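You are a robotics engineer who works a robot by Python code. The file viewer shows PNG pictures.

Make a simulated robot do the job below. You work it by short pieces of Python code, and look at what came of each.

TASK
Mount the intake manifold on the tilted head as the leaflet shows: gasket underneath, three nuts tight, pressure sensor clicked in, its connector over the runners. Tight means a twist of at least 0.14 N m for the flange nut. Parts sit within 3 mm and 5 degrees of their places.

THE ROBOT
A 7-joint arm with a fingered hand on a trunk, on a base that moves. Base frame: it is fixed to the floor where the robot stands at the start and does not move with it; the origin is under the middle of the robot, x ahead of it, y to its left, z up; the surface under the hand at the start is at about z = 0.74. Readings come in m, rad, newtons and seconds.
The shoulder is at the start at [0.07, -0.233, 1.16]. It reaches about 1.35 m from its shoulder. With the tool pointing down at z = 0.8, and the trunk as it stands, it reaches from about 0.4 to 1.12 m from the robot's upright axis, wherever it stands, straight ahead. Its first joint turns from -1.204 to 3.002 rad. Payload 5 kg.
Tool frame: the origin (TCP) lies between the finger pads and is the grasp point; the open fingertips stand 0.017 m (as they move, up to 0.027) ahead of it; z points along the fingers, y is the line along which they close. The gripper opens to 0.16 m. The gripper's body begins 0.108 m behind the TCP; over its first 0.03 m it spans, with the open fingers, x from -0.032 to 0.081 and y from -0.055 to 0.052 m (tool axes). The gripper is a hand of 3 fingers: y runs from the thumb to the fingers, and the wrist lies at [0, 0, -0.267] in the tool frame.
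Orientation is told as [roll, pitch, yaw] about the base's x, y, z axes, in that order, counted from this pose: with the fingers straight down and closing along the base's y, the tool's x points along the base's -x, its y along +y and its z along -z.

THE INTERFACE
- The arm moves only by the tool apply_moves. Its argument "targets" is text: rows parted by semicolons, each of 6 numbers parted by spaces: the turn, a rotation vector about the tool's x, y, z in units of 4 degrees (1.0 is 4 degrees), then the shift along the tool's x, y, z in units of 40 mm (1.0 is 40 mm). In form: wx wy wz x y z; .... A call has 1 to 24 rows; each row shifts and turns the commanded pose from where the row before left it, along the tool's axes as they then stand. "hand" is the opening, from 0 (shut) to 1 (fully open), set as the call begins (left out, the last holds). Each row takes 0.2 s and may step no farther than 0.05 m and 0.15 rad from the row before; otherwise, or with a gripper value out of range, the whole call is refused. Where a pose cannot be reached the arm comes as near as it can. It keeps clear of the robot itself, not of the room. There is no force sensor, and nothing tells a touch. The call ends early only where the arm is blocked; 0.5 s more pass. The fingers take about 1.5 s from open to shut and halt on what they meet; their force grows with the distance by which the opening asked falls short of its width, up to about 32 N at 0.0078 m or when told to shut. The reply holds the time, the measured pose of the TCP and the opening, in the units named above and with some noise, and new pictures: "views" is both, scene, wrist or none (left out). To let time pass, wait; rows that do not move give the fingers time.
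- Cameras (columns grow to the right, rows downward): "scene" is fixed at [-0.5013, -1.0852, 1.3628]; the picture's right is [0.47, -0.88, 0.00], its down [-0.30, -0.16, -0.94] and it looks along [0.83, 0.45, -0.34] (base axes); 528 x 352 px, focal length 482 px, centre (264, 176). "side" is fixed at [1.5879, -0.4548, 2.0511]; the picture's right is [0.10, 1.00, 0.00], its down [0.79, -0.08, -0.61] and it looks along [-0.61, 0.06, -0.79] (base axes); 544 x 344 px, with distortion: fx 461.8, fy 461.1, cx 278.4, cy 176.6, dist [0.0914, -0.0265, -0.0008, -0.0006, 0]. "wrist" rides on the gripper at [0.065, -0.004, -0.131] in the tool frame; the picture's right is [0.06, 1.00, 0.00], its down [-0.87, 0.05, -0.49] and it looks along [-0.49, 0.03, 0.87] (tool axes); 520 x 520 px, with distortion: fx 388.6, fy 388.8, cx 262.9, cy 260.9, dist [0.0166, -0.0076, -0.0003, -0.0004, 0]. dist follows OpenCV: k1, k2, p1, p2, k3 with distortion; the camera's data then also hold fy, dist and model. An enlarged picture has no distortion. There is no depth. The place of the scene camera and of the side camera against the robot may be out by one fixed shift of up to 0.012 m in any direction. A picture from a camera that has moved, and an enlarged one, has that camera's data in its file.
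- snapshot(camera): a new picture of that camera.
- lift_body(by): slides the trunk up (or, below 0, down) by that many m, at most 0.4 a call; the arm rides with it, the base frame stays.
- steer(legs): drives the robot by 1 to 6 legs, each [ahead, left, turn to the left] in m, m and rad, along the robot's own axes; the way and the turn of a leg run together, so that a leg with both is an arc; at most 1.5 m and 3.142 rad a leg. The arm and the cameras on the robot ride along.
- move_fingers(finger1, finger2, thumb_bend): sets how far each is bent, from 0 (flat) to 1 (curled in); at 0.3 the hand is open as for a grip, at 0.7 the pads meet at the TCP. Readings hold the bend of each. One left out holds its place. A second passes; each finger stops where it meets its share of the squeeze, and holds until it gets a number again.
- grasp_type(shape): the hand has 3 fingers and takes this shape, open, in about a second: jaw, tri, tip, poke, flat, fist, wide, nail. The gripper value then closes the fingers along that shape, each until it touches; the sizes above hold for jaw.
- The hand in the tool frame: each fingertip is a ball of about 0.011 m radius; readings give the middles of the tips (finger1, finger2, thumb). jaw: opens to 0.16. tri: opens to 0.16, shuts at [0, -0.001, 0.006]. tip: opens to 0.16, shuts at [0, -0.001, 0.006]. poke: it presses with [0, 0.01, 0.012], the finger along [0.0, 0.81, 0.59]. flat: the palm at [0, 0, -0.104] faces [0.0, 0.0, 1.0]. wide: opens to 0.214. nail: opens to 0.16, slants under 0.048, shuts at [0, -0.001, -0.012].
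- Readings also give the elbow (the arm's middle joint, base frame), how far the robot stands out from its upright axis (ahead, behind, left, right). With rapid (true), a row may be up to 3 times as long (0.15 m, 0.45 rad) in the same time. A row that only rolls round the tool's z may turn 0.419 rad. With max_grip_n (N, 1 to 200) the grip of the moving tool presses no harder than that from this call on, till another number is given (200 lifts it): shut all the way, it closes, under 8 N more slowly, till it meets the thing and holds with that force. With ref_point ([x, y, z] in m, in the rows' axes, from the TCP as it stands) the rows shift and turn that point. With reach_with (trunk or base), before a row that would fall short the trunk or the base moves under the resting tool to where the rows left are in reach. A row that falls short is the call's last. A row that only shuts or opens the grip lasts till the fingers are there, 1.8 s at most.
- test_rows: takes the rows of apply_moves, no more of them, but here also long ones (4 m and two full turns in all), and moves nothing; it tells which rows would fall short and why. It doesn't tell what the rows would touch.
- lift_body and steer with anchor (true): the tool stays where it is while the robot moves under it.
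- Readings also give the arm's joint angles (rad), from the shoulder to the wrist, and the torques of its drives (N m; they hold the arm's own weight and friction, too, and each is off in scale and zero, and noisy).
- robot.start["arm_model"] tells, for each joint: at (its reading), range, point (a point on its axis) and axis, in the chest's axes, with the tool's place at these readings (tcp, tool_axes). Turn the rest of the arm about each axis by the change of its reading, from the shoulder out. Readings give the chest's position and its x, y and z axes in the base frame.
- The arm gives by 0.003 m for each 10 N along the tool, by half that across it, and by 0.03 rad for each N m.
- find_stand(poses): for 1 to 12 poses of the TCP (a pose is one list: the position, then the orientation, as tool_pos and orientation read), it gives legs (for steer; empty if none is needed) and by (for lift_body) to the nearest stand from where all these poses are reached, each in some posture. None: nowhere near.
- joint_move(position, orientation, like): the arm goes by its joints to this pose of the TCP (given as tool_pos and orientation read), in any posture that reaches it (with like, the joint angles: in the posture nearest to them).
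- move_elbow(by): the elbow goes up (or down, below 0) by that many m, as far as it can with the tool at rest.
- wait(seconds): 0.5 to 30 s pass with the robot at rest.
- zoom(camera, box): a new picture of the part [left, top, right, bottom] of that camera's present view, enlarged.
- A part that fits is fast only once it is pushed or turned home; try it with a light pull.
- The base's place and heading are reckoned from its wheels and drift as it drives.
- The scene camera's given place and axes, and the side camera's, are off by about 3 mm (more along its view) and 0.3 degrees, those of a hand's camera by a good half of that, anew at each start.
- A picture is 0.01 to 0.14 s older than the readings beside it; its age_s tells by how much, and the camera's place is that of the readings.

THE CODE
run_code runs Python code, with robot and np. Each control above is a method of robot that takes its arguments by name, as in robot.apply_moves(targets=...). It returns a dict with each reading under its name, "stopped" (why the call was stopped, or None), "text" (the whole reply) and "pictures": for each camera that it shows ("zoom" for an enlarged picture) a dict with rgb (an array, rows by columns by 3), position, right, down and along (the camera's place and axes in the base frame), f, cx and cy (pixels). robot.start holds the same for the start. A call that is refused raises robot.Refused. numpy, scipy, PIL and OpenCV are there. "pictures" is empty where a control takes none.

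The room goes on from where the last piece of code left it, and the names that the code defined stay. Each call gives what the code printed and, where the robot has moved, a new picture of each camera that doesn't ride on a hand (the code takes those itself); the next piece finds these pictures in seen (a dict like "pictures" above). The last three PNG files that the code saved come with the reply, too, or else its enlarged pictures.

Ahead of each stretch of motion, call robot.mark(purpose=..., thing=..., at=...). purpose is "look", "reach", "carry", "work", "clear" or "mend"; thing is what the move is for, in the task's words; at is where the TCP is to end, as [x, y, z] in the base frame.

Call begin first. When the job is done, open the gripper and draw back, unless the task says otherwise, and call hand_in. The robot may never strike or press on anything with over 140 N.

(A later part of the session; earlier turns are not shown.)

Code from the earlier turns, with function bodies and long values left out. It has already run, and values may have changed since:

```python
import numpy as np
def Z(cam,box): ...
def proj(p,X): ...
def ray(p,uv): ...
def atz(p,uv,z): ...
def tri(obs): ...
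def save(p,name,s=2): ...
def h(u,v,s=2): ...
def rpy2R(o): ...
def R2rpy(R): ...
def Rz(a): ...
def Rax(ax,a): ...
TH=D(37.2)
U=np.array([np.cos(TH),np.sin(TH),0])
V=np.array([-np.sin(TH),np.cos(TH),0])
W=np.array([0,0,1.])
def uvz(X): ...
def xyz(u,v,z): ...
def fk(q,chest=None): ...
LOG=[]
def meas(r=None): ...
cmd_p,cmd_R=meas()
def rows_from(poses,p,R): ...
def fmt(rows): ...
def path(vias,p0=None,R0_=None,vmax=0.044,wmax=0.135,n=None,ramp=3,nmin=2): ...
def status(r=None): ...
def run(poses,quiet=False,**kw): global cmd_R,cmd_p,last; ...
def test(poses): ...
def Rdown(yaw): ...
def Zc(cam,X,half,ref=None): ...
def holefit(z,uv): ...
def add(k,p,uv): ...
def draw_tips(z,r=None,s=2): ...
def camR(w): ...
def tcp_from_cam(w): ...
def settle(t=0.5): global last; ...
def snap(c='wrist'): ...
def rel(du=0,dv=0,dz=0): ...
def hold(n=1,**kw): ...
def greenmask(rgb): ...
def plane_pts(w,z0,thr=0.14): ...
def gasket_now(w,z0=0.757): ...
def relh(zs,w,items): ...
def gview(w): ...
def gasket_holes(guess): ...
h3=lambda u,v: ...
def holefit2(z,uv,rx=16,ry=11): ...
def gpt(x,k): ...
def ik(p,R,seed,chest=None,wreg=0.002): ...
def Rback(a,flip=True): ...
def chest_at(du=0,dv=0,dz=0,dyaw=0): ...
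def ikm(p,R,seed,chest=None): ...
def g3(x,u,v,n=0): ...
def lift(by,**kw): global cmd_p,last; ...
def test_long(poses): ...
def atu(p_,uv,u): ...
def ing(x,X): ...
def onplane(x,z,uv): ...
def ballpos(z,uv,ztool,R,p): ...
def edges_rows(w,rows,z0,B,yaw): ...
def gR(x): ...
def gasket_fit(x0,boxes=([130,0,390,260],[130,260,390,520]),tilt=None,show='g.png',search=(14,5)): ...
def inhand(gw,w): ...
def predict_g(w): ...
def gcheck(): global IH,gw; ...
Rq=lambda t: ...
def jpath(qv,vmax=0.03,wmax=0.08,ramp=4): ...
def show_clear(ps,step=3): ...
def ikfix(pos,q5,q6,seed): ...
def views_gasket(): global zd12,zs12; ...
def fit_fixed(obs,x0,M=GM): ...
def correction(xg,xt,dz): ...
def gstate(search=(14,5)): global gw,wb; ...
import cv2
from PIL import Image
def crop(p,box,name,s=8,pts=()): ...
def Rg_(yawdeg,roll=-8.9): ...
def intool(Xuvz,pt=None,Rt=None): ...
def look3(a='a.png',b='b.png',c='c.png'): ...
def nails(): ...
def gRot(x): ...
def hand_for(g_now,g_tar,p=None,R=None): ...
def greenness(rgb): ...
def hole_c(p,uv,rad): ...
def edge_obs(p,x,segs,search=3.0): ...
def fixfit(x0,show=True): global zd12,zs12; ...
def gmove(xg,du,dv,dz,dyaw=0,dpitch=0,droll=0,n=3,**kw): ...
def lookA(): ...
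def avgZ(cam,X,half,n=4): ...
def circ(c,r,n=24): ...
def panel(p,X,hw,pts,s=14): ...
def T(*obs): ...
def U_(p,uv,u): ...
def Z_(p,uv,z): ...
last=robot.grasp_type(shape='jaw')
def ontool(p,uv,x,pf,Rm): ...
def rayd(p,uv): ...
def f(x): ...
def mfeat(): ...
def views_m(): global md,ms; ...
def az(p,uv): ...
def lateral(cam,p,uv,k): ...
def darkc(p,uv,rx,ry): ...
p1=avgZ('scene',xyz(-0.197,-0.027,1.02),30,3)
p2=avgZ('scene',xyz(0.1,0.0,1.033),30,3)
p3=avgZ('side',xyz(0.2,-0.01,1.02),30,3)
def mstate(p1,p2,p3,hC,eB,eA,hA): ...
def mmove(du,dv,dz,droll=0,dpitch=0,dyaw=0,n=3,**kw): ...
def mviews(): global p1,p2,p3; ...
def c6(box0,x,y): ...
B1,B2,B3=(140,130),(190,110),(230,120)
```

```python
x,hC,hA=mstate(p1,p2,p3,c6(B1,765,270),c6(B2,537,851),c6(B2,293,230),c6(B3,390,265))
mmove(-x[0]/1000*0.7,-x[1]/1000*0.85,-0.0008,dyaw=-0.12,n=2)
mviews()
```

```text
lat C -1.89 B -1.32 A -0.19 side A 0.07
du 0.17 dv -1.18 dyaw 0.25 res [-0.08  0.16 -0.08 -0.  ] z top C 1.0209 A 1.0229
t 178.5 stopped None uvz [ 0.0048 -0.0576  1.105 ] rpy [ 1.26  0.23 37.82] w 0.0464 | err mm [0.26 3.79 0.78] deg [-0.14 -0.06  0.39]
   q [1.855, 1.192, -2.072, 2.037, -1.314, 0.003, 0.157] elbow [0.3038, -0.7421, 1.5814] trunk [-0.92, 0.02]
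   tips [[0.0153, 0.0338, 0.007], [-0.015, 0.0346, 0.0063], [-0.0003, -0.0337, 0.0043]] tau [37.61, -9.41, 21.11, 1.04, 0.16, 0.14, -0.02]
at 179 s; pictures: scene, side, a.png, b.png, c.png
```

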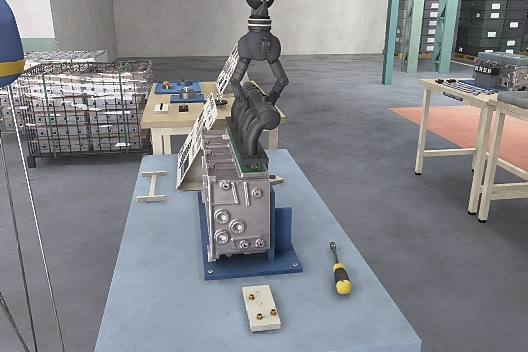

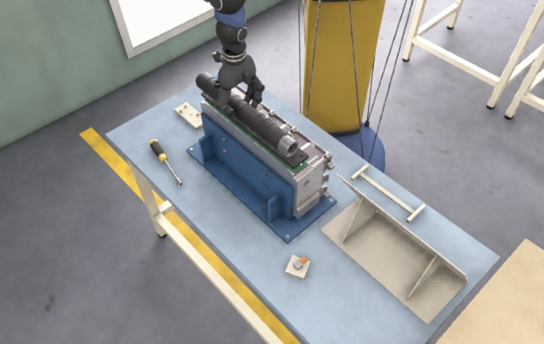

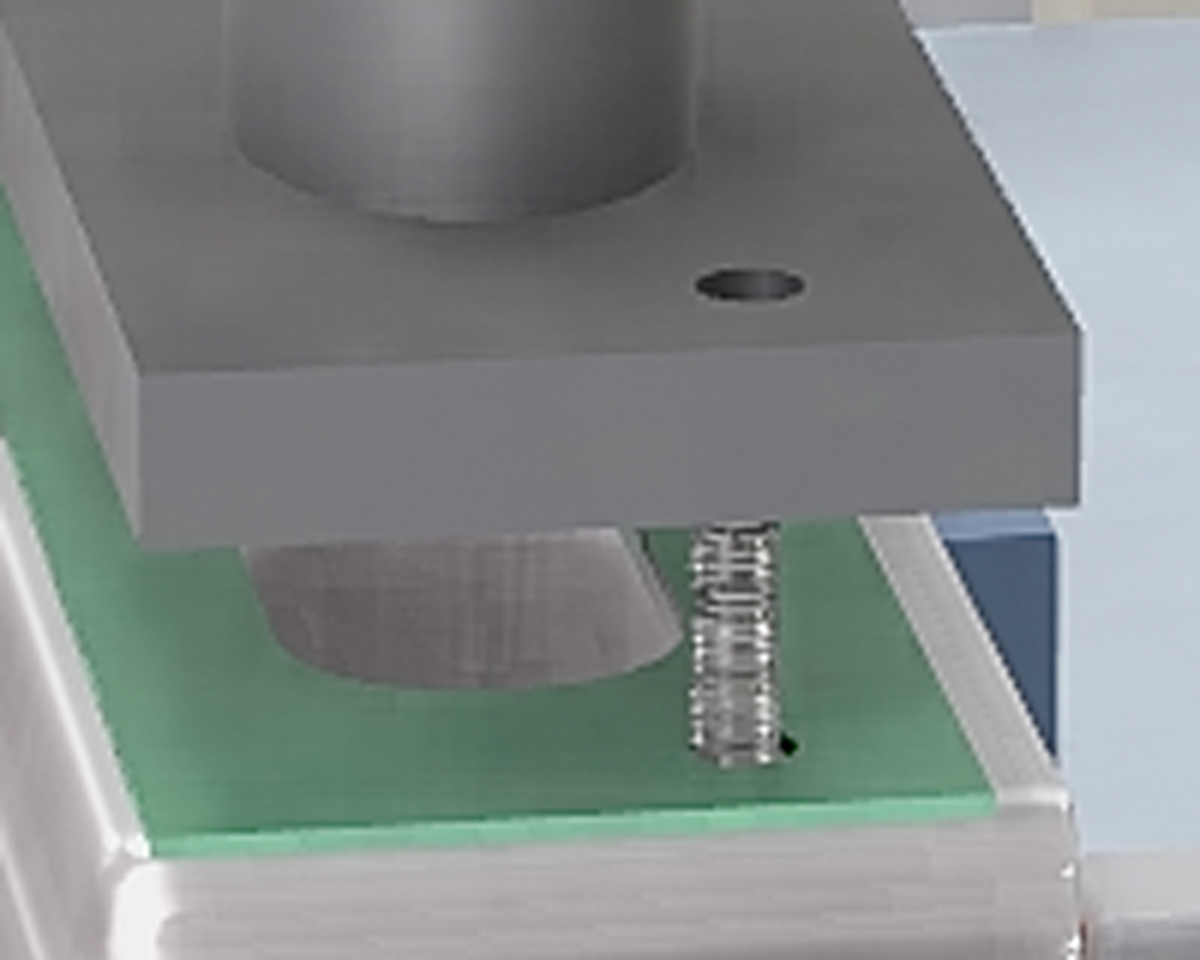

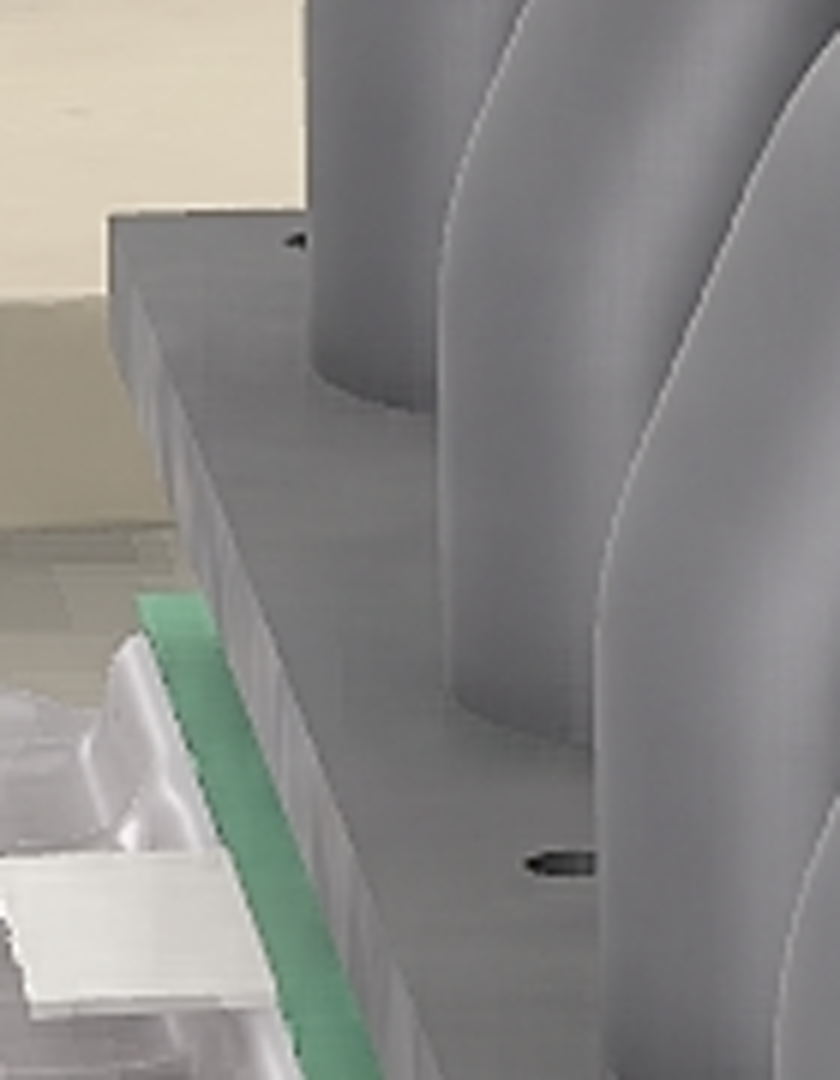

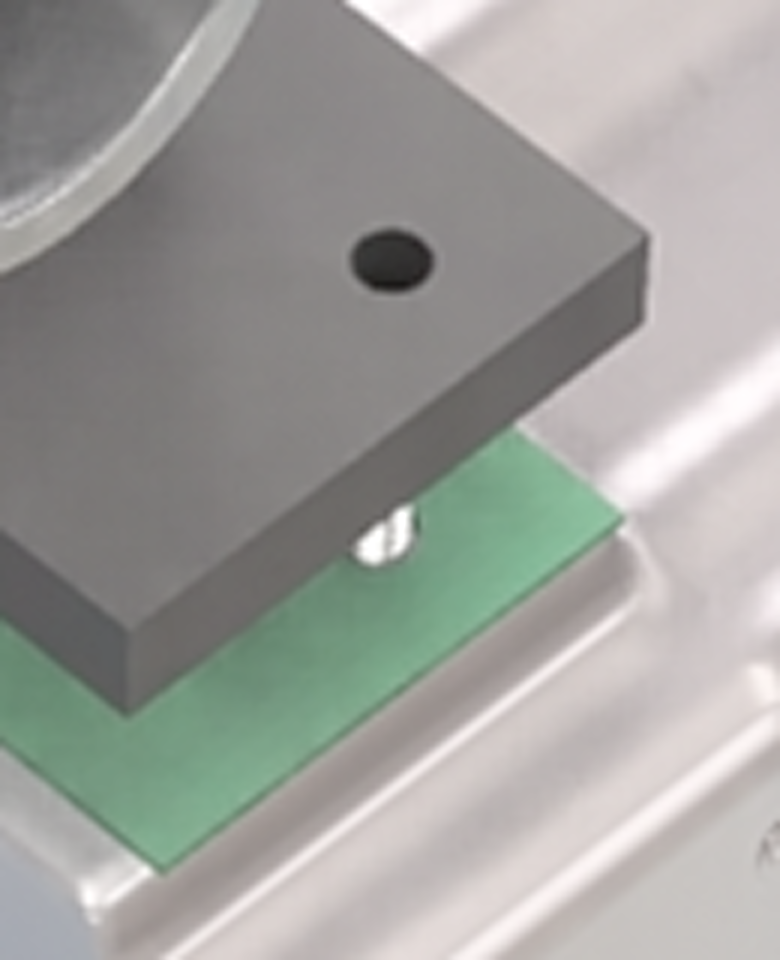

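```python
x,hC,hA=mstate(p1,p2,p3,c6(B1,750,285),c6(B2,524,863),c6(B2,283,241),c6(B3,392,261))
mmove(0.0001,0.0001,-0.007,dpitch=0.1,n=6)
mviews()
```

```text
lat C -0.95 B -0.31 A 0.70 side A -0.11
du -0.50 dv -0.15 dyaw 0.24 res [-0.06  0.11 -0.05 -0.  ] z top C 1.0201 A 1.0221
t 180.5 stopped None uvz [ 0.0054 -0.0592  1.0985] rpy [ 1.26  0.23 37.82] w 0.0464 | err mm [0.56 2.12 1.29] deg [-0.07 -0.13  0.39]
   q [1.843, 1.19, -2.073, 2.032, -1.306, -0.003, 0.155] elbow [0.3058, -0.7417, 1.577] trunk [-0.92, 0.02]
   tips [[0.0153, 0.0338, 0.007], [-0.015, 0.0346, 0.0063], [-0.0003, -0.0337, 0.0043]] tau [37.03, -10.56, 21.65, 1.7, 0.27, 0.22, 0.18]
at 181 s; pictures: scene, side, a.png, b.png, c.png
```

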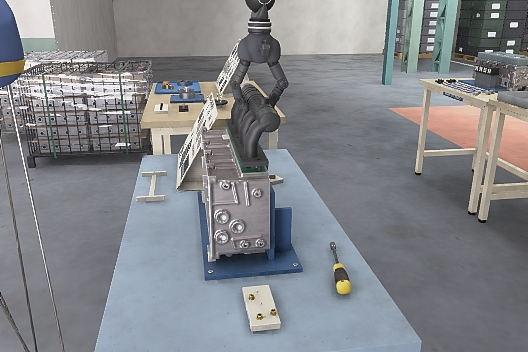

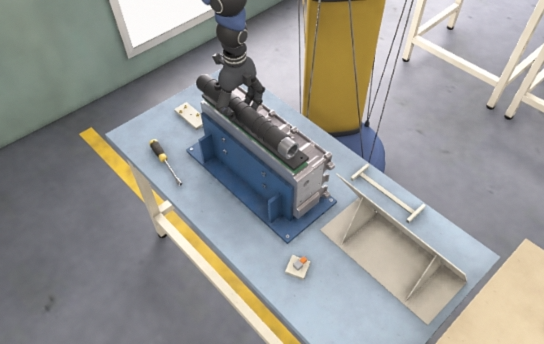

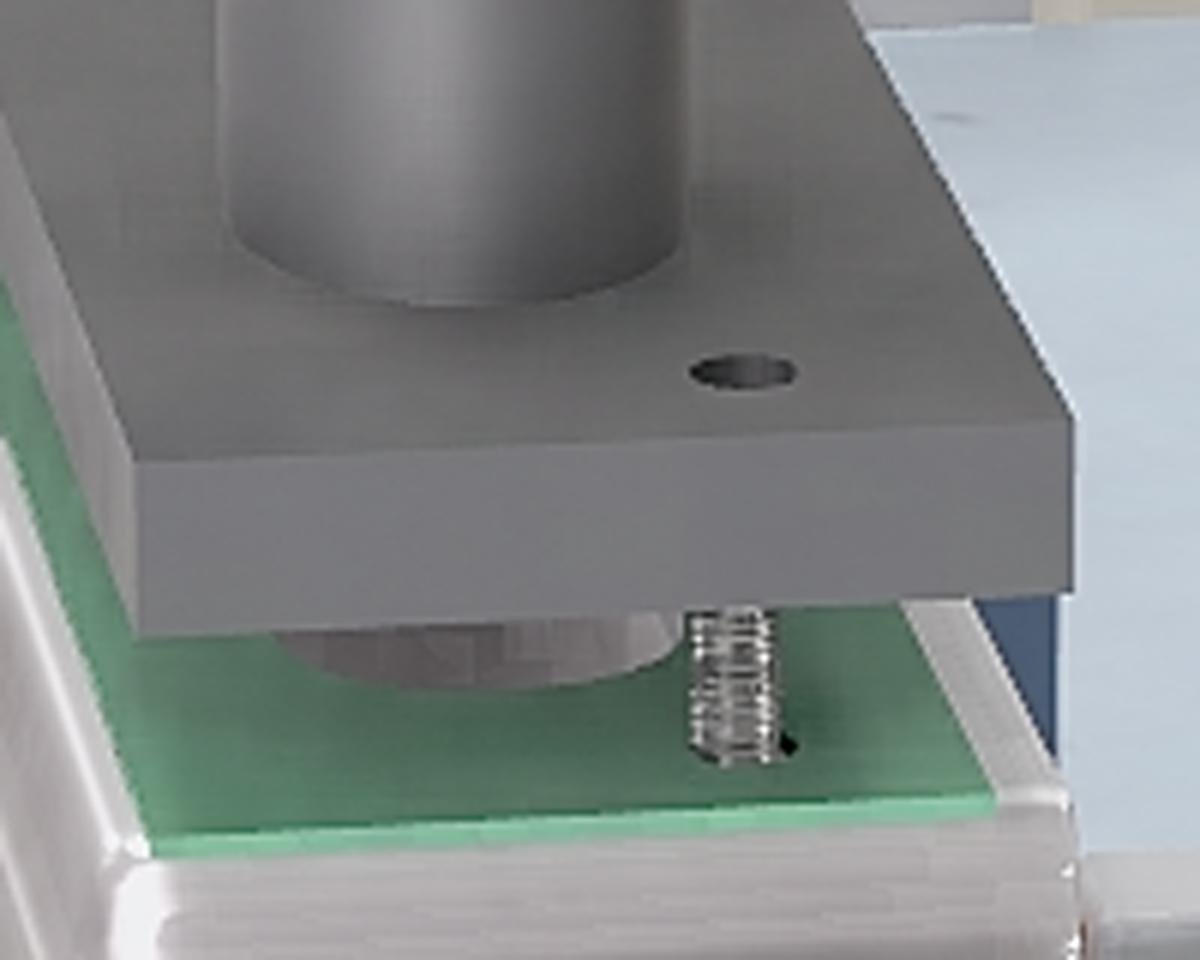

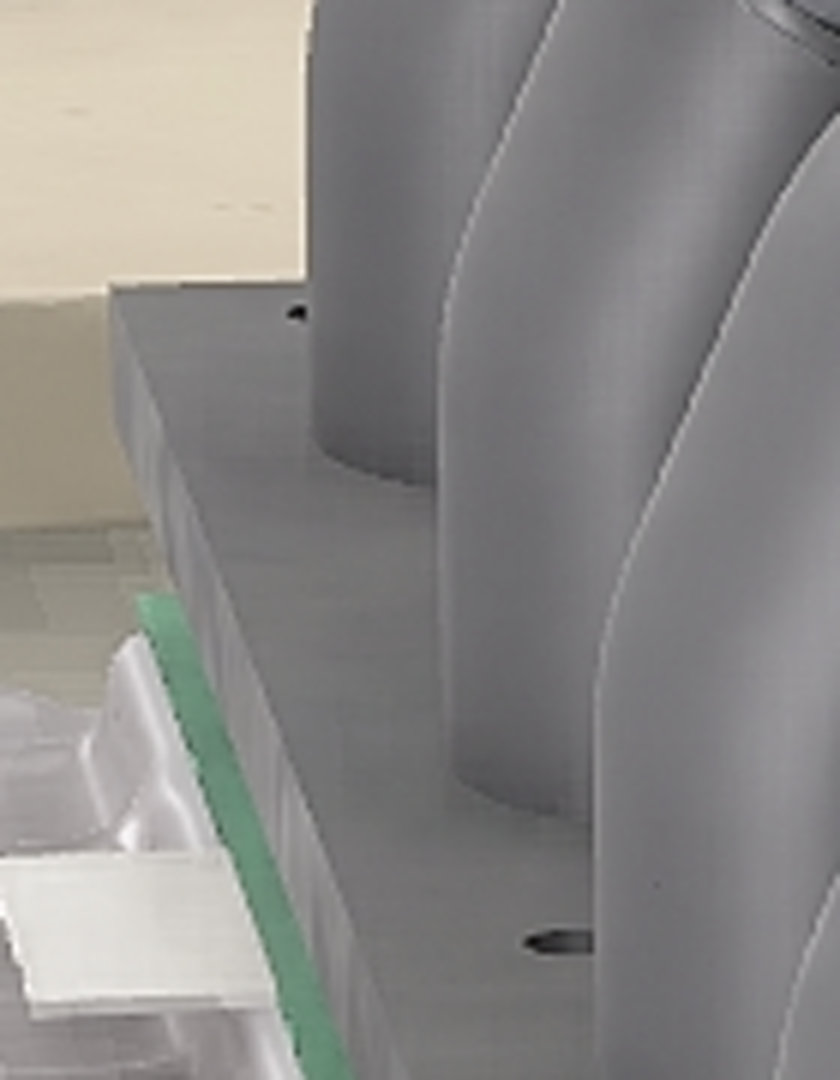

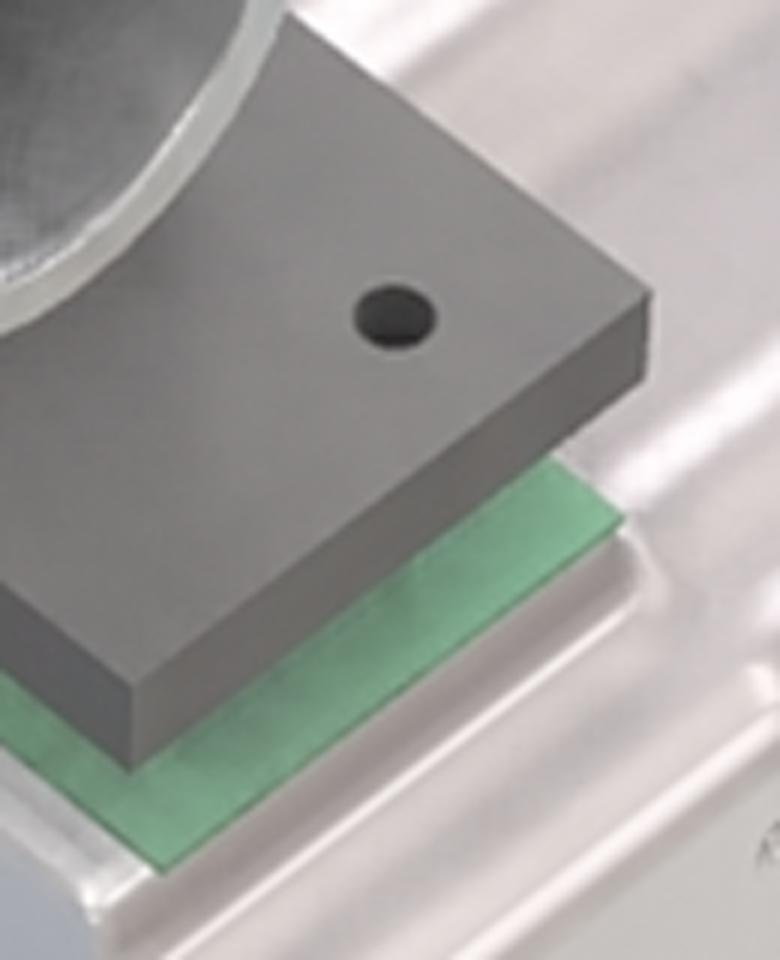

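```python
mmove(0.0,0.0,-0.0185,dpitch=0.1,n=8)
mviews()
```

```text
clock: 184.0
tool_pos: [0.6184, -0.4758, 1.1142]
orientation: [0.01, -0.012, 0.657]
width: 0.0226
shape: jaw
bend: [0.67, 0.67, 0.65]
fingertips: [[0.0147, 0.018, 0.0044], [-0.0156, 0.0183, 0.0055], [-0.0004, -0.0147, 0.001]]
joint angles: [1.876, 1.192, -2.077, 2.026, -1.316, 0.009, 0.15]
joint torques: [23.23, -9.29, 9.74, 3.46, -0.02, 1.05, 0.05]
elbow: [0.3019, -0.7436, 1.583]
joints allow a turn about the tool's z of: [2.793, -3.142]
trunk travel left (down, up): [-0.92, 0.02]
robot x, y, heading: [0.0024, -0.0021, 0.004]
stands out: [0.687, 0.28, 0.28, 0.845]
chest position: [0.0039, -0.0068, 1.5282]
chest axes: [[1.0, 0.0002, -0.0025], [-0.0001, 1.0, 0.0051], [0.0025, -0.0051, 1.0]]
stopped in row 8: the arm was blocked; the commanded pose is now the measured one
t 184.0 stopped stopped in row 8: the arm was blocked; the commanded pose is now the measured one uvz [ 0.0086 -0.0655  1.1142] rpy [ 0.57 -0.69 37.64] w 0.0226 | err mm [ 3.62 -4.22 35.5 ] deg [-0.   -1.36  0.21]
   q [1.876, 1.192, -2.077, 2.026, -1.316, 0.009, 0.15] elbow [0.3019, -0.7436, 1.583] trunk [-0.92, 0.02]
   tips [[0.0147, 0.018, 0.0044], [-0.0156, 0.0183, 0.0055], [-0.0004, -0.0147, 0.001]] tau [23.23, -9.29, 9.74, 3.46, -0.02, 1.05, 0.05]
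at 185 s; pictures: scene, side, a.png, b.png, c.png
```

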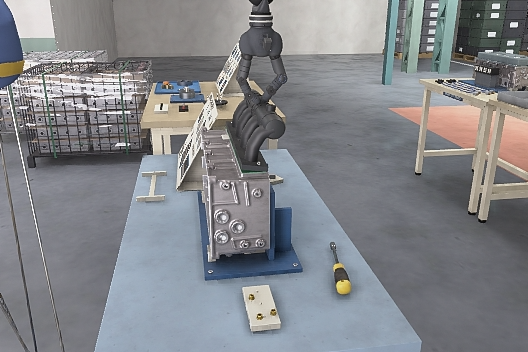

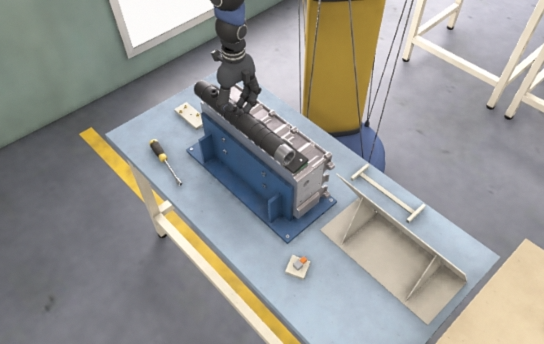

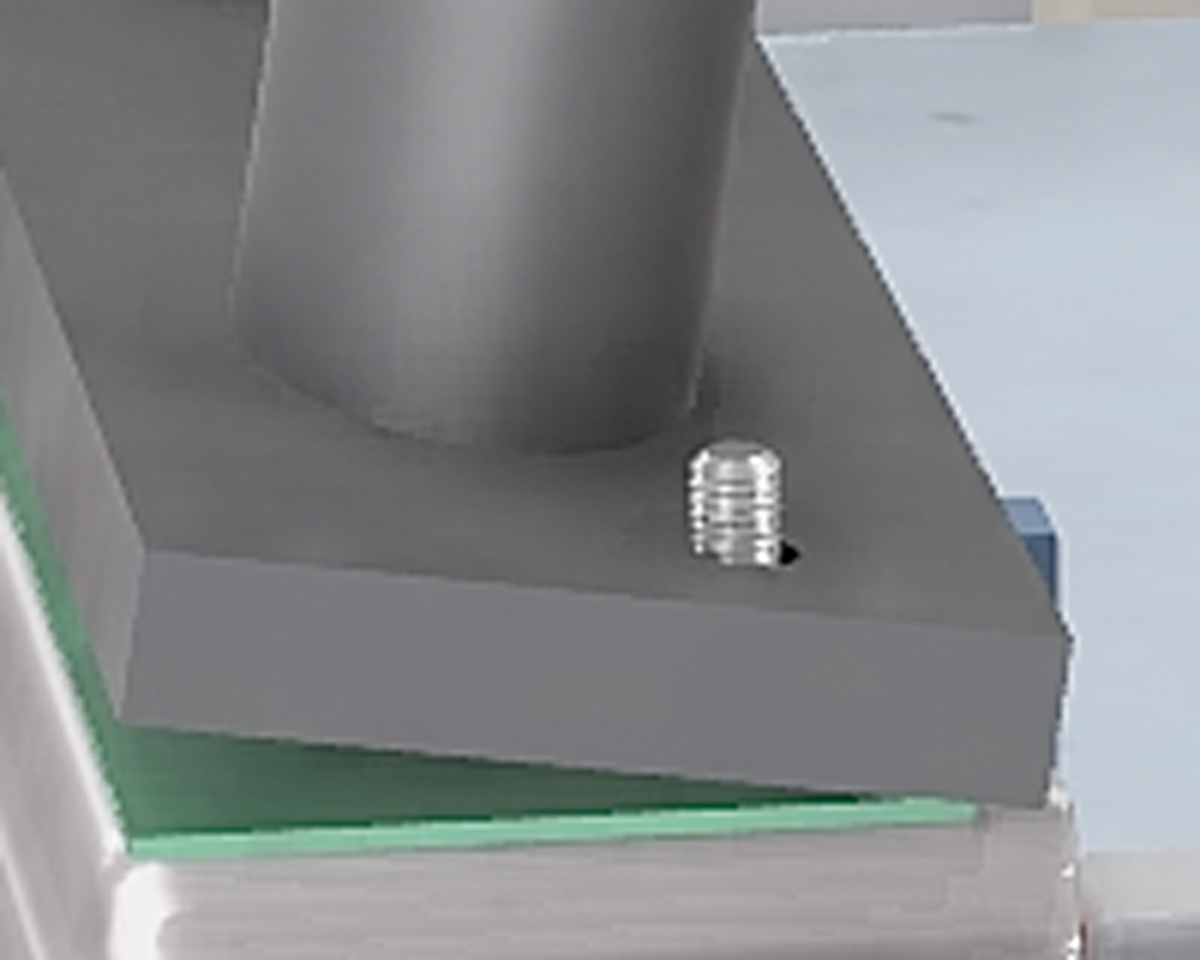

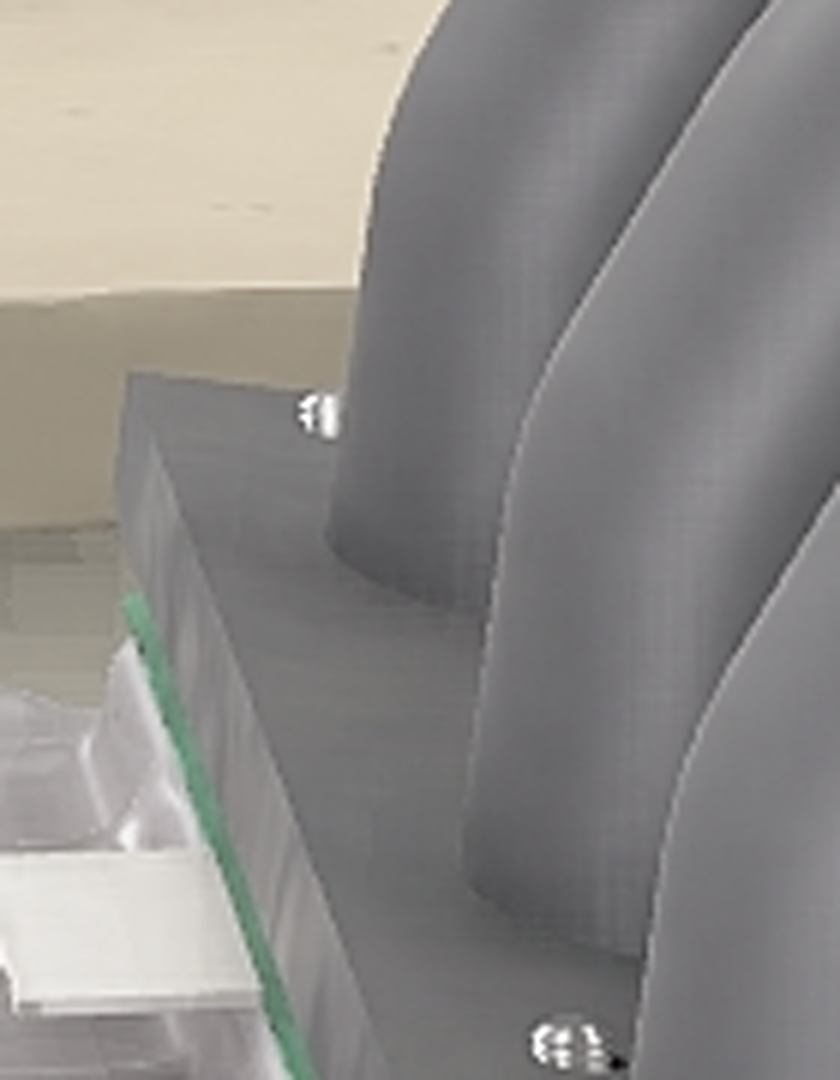

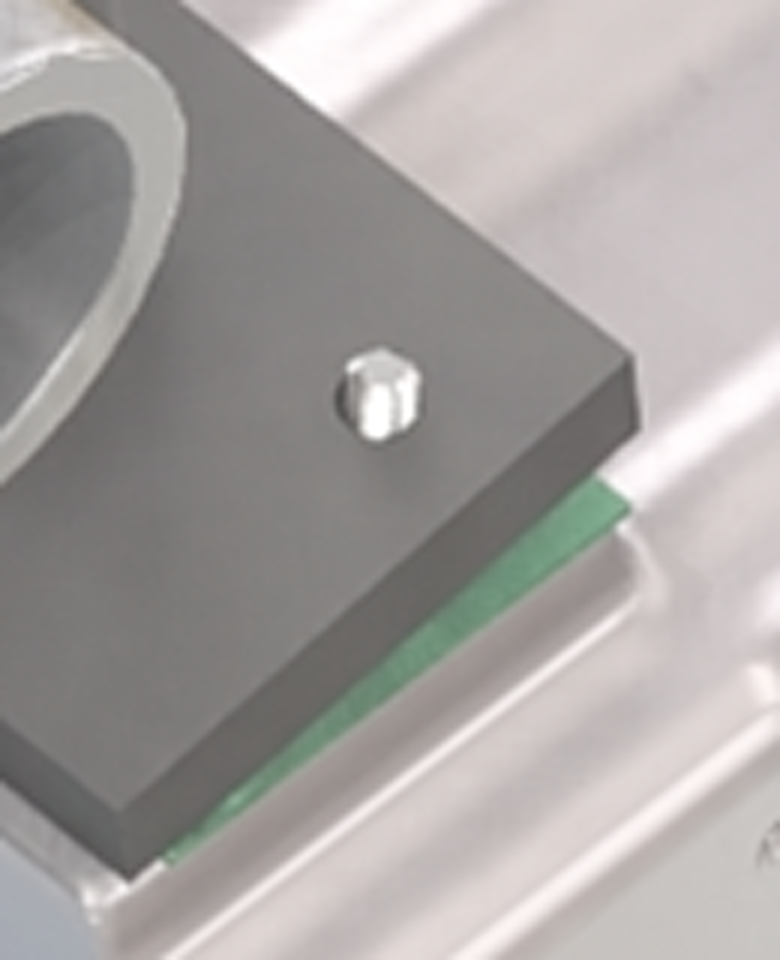

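```python
def resync():
    global cmd_p,cmd_R
    cmd_p=np.array(last['tool_pos'],float); cmd_R=rpy2R(last['orientation'])
blk=LOG[-2]
print(blk['stopped'],blk['tool_pos'],blk['orientation'])
cmd_p=np.array(blk['tool_pos'],float); cmd_R=rpy2R(blk['orientation'])
status()
zs=Zc('scene',xyz(-0.02,-0.04,1.08),60); save(zs,'a.png',3)
w=snap('wrist'); save(w,'b.png',2)
md=Zc('side',xyz(0.0,-0.02,1.06),70); save(md,'c.png',2)
```

```text
stopped in row 8: the arm was blocked; the commanded pose is now the measured one [0.6184, -0.4758, 1.1142] [0.01, -0.012, 0.657]
t 184.5 stopped None uvz [ 0.01   -0.0672  1.1134] rpy [ 0.06 -0.34 37.64] w 0.0178 | err mm [ 1.37 -1.67 -0.8 ] deg [-0.62 -0.04 -0.  ]
   q [1.876, 1.189, -2.077, 2.028, -1.319, 0.0, 0.155] elbow [0.3051, -0.7389, 1.5806] trunk [-0.92, 0.02]
   tips [[0.0154, 0.0128, 0.0041], [-0.0153, 0.0127, 0.0039], [0.0003, -0.0135, 0.0007]] tau [22.87, -10.02, 9.97, 5.35, 0.58, 1.75, 0.34]
at 185 s; pictures: a.png, b.png, c.png
```

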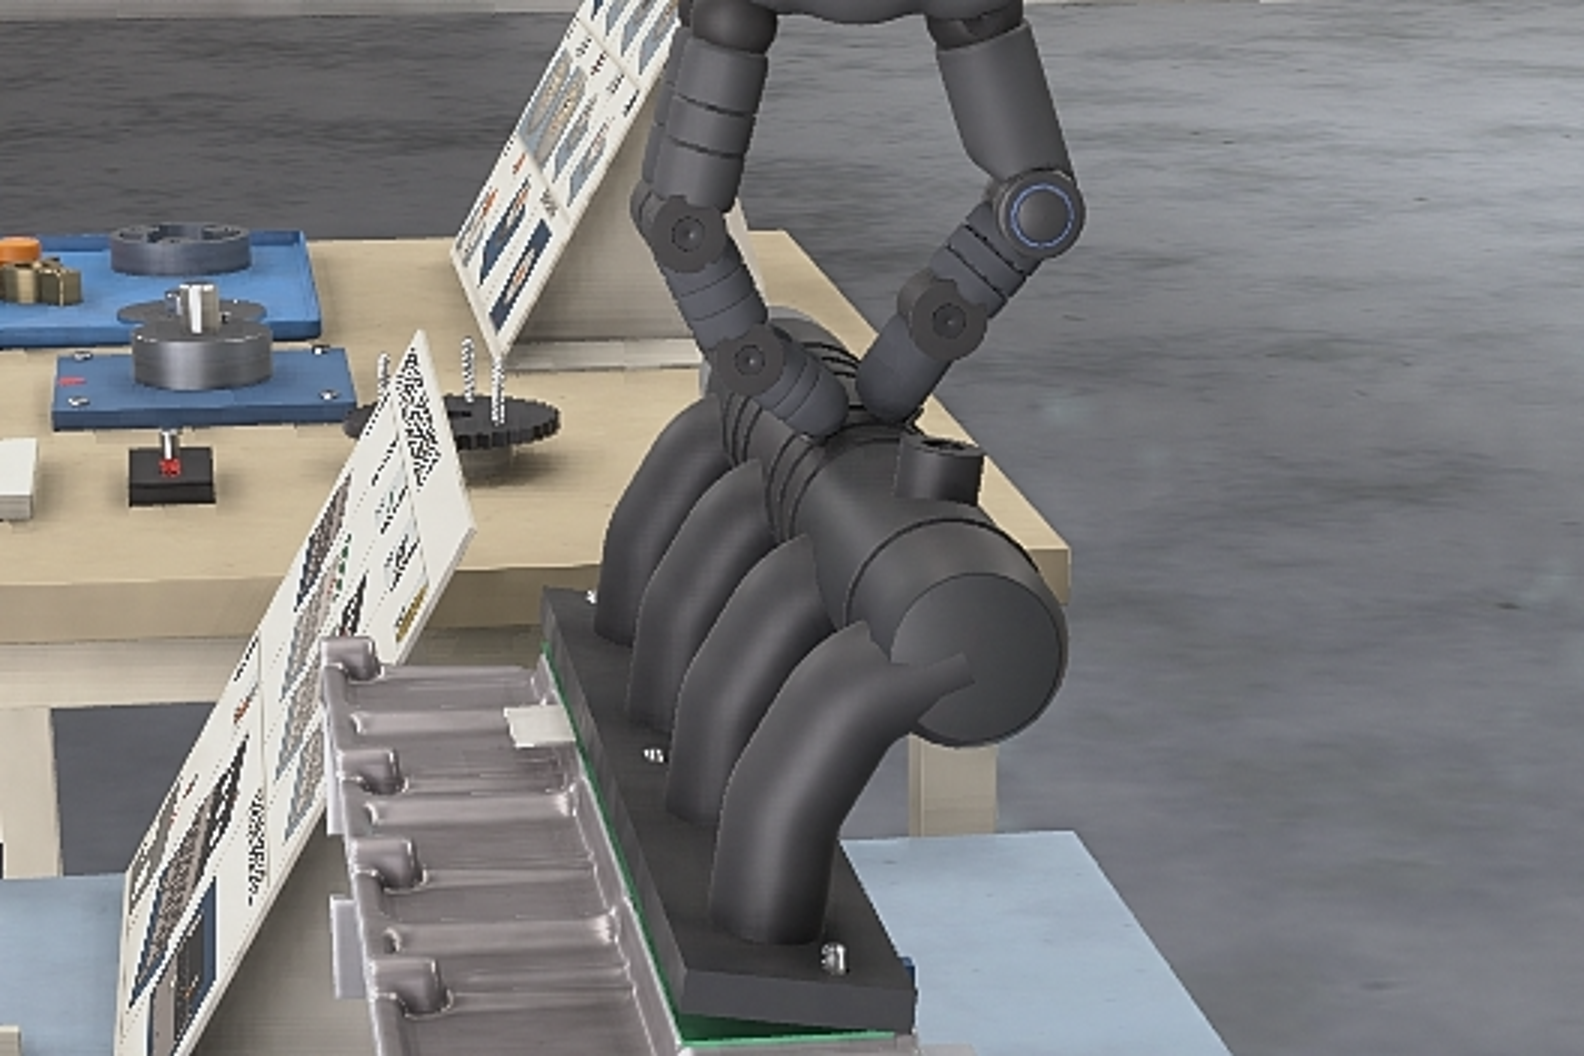

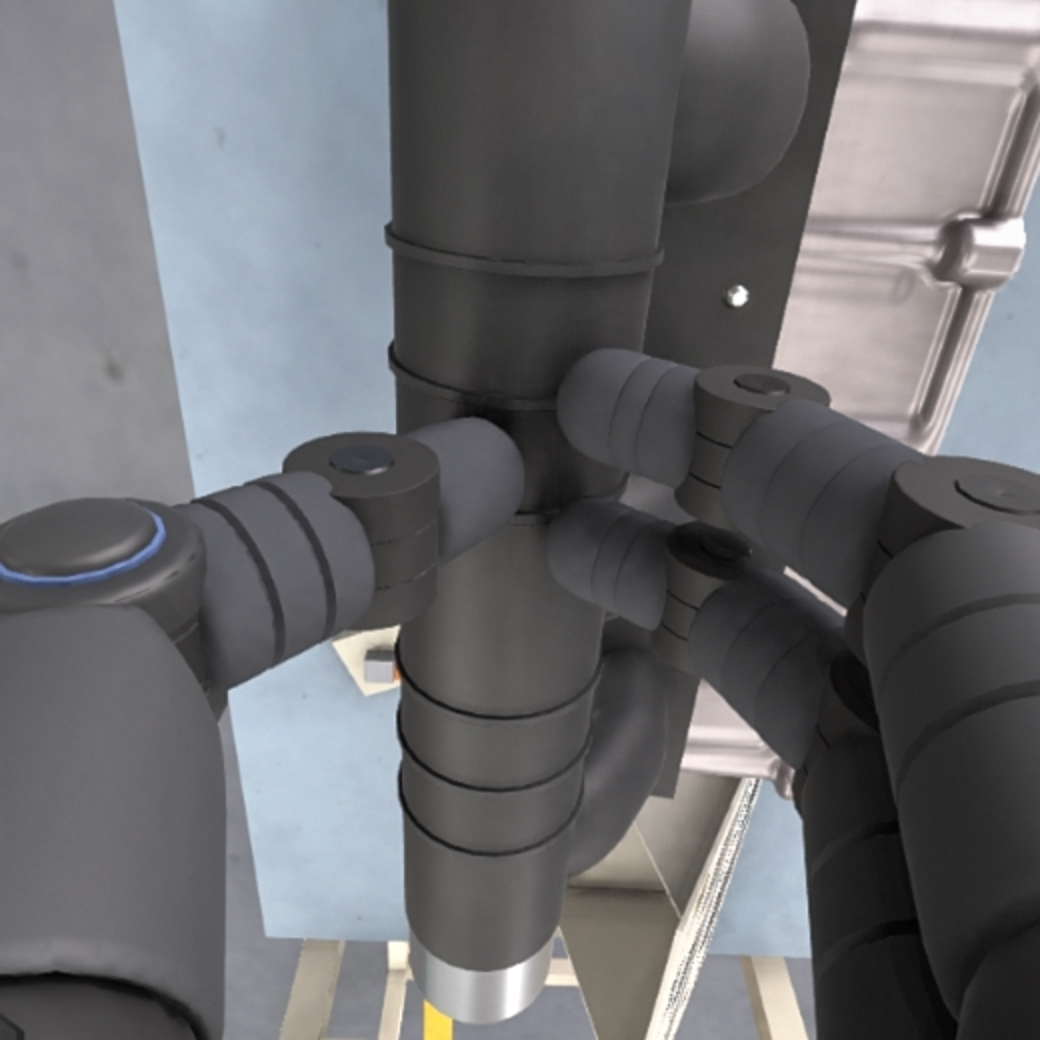

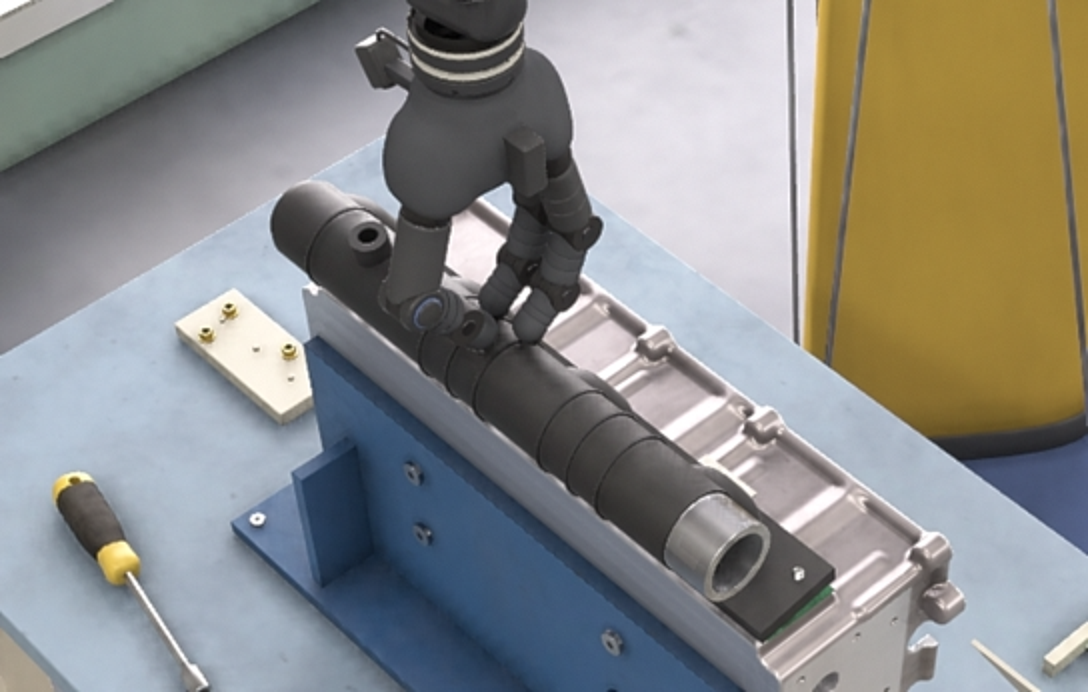

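```python
robot.mark(purpose='mend', thing='intake manifold', at=list(map(float,cmd_p+W*0.004)))
r=run(path([(cmd_p+W*0.004+V*0.003,Rdown(TH+np.radians(0.4)))],n=3),hand=0.085/0.16)
settle(1.0); status()
mviews()
```

```text
t 186.3 stopped None uvz [ 0.0073 -0.0635  1.1106] rpy [ 0.57  0.57 37.59] w 0.0844 | err mm [-1.27 -1.03 -7.6 ] deg [ 0.1   0.8  -0.02]
   q [1.869, 1.183, -2.079, 2.032, -1.325, 0.002, 0.164] elbow [0.3081, -0.7405, 1.582] trunk [-0.92, 0.02]
   tips [[0.0148, 0.0534, 0.006], [-0.0152, 0.0526, 0.0059], [0.0003, -0.055, 0.0046]] tau [33.25, -9.93, 19.43, -0.12, 0.32, -0.15, 0.05]
t 187.3 stopped None uvz [ 0.0074 -0.0636  1.1105] rpy [ 0.57  0.57 37.59] w 0.0844 | err mm [-1.19 -1.09 -7.7 ] deg [ 0.1   0.8  -0.02]
   q [1.869, 1.183, -2.079, 2.032, -1.325, 0.002, 0.164] elbow [0.3081, -0.7405, 1.582] trunk [-0.92, 0.02]
   tips [[0.0148, 0.0534, 0.006], [-0.0152, 0.0526, 0.0059], [0.0003, -0.055, 0.0046]] tau [31.87, -11.04, 18.35, 1.46, 0.26, -0.03, 0.12]
at 187 s; pictures: scene, side, a.png, b.png, c.png
```

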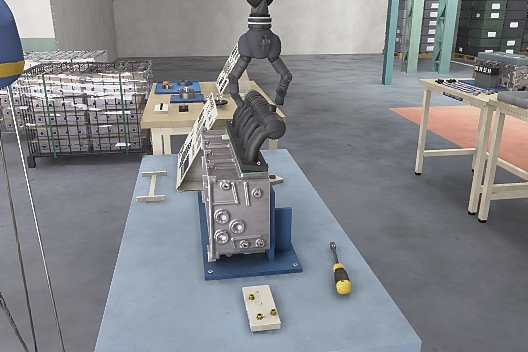

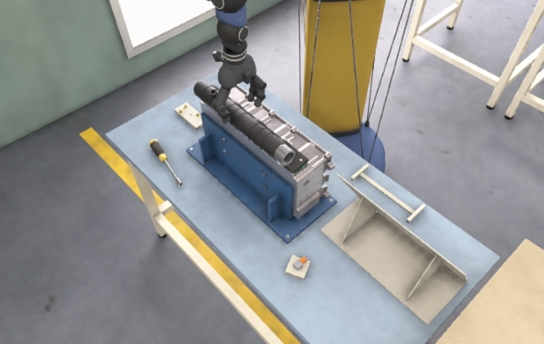

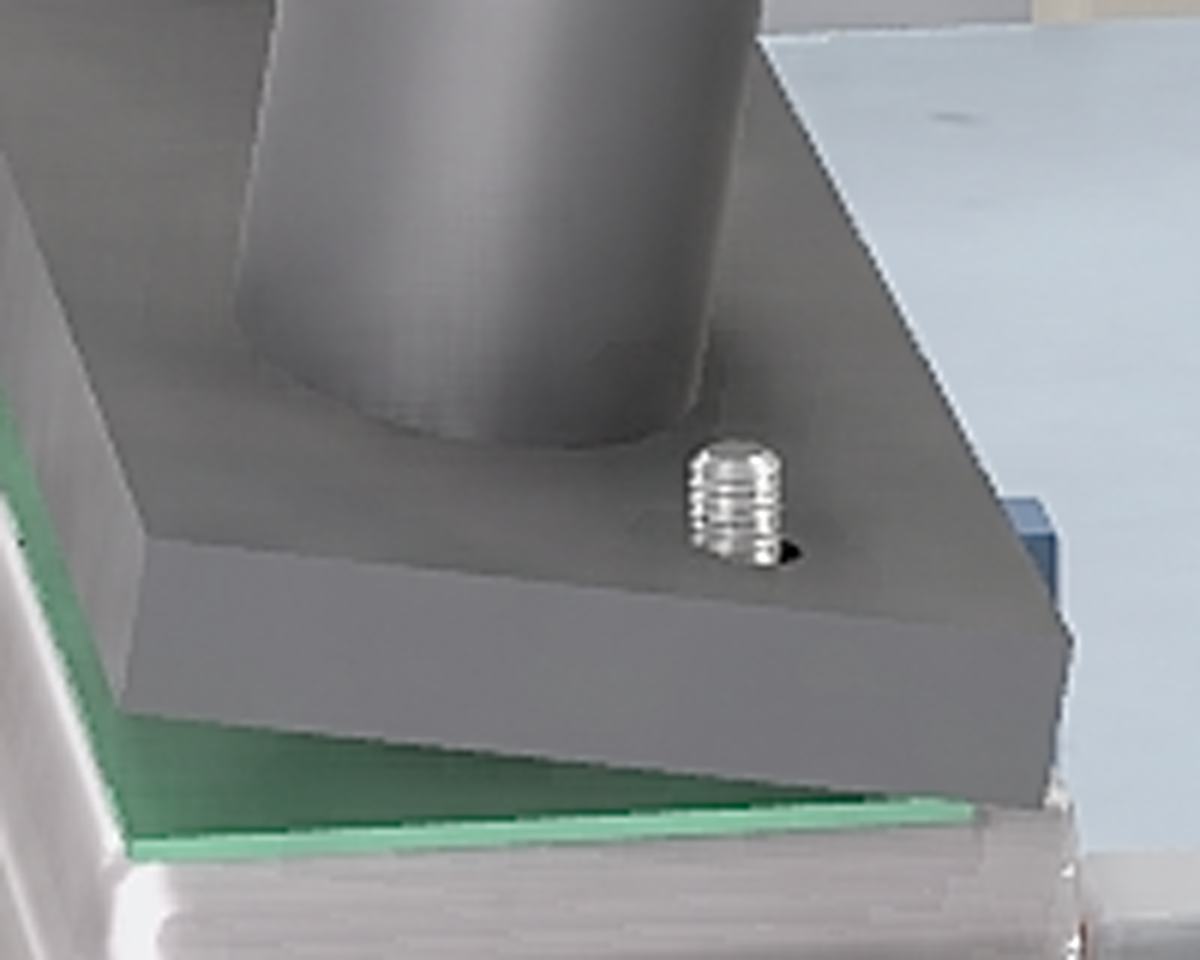

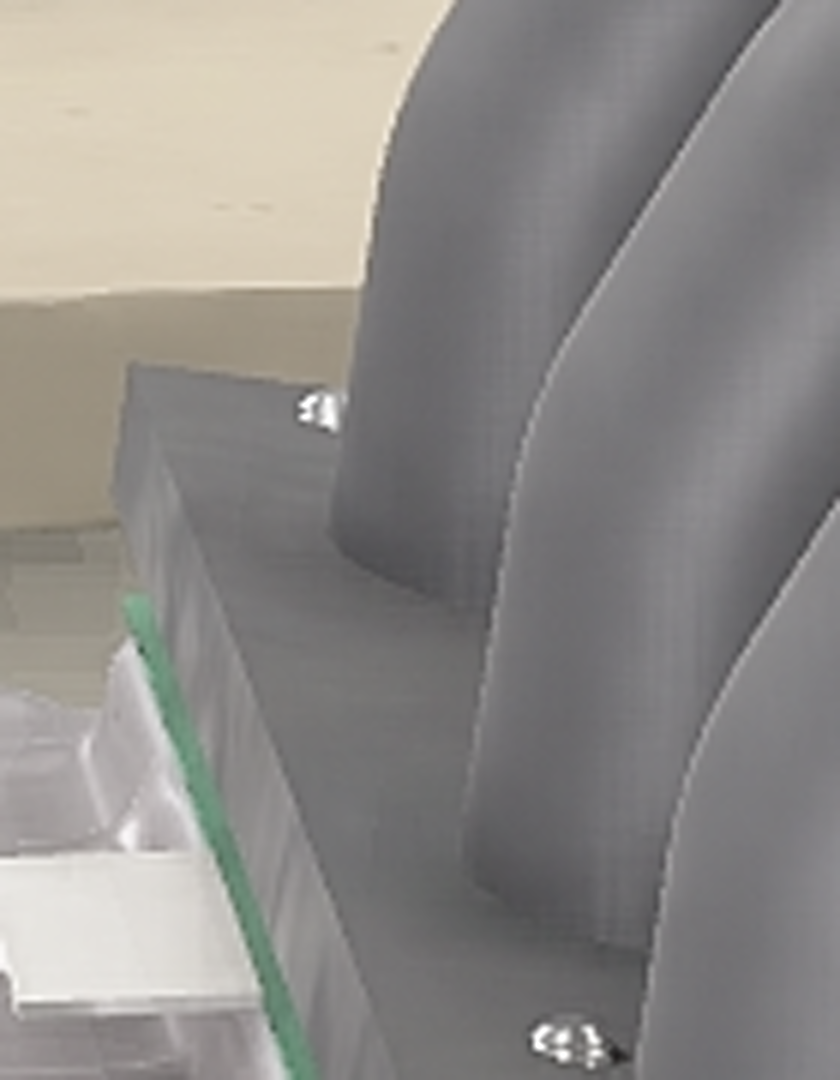

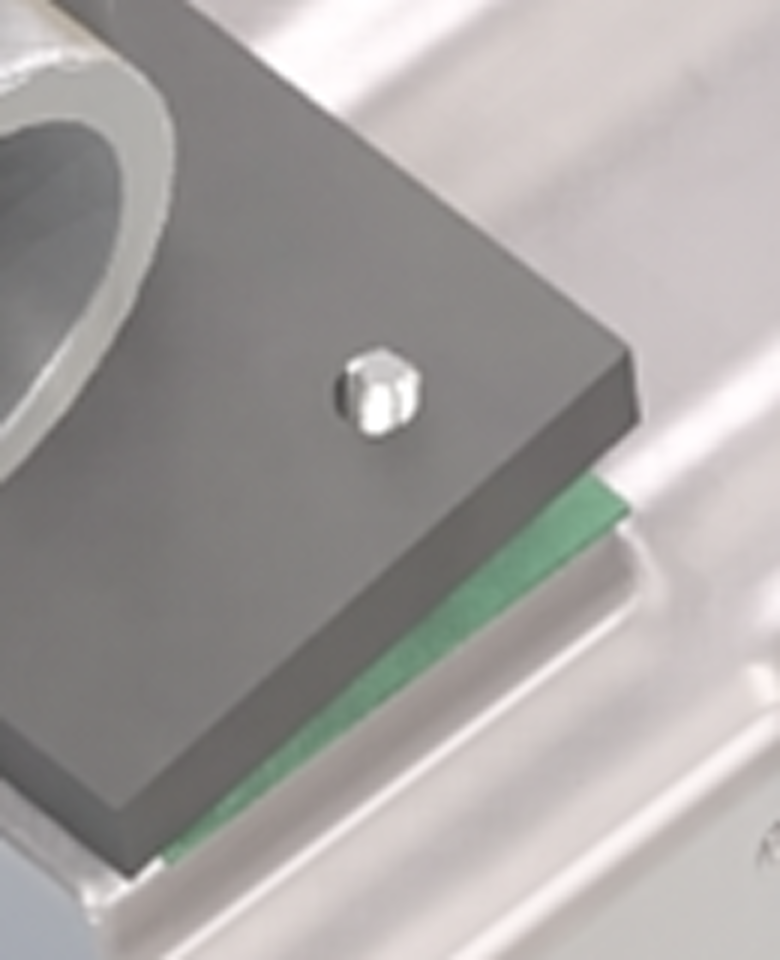

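```python
pm,Rm=meas()
cmd_p=pm-(U*0.0005+V*0.002+W*0.0012); cmd_R=Rm.copy()
R0m=Rdown(TH+np.radians(0.4))
robot.mark(purpose='mend', thing='intake manifold', at=list(map(float,xyz(0.005,-0.044,1.087))))
ps=path([(xyz(0.005,-0.063,1.092),R0m),(xyz(0.005,-0.058,1.086),R0m),(xyz(0.005,-0.0445,1.087),R0m)],vmax=0.006)
print(len(ps))
r=run(ps); settle(0.5)
mviews()
```

```text
10
t 189.7 stopped None uvz [ 0.0049 -0.0403  1.0903] rpy [-0.69  0.11 37.64] w 0.0874 | err mm [-0.14  4.18  3.3 ] deg [-0.61 -0.33  0.04]
   q [1.852, 1.178, -2.103, 2.082, -1.29, -0.056, 0.215] elbow [0.3109, -0.7381, 1.5787] trunk [-0.92, 0.02]
   tips [[0.0148, 0.0534, 0.006], [-0.0152, 0.0526, 0.0059], [0.0003, -0.0573, 0.0055]] tau [28.46, -8.72, 15.91, 2.71, 0.44, 0.65, 0.04]
at 190 s; pictures: scene, side, a.png, b.png, c.png
```

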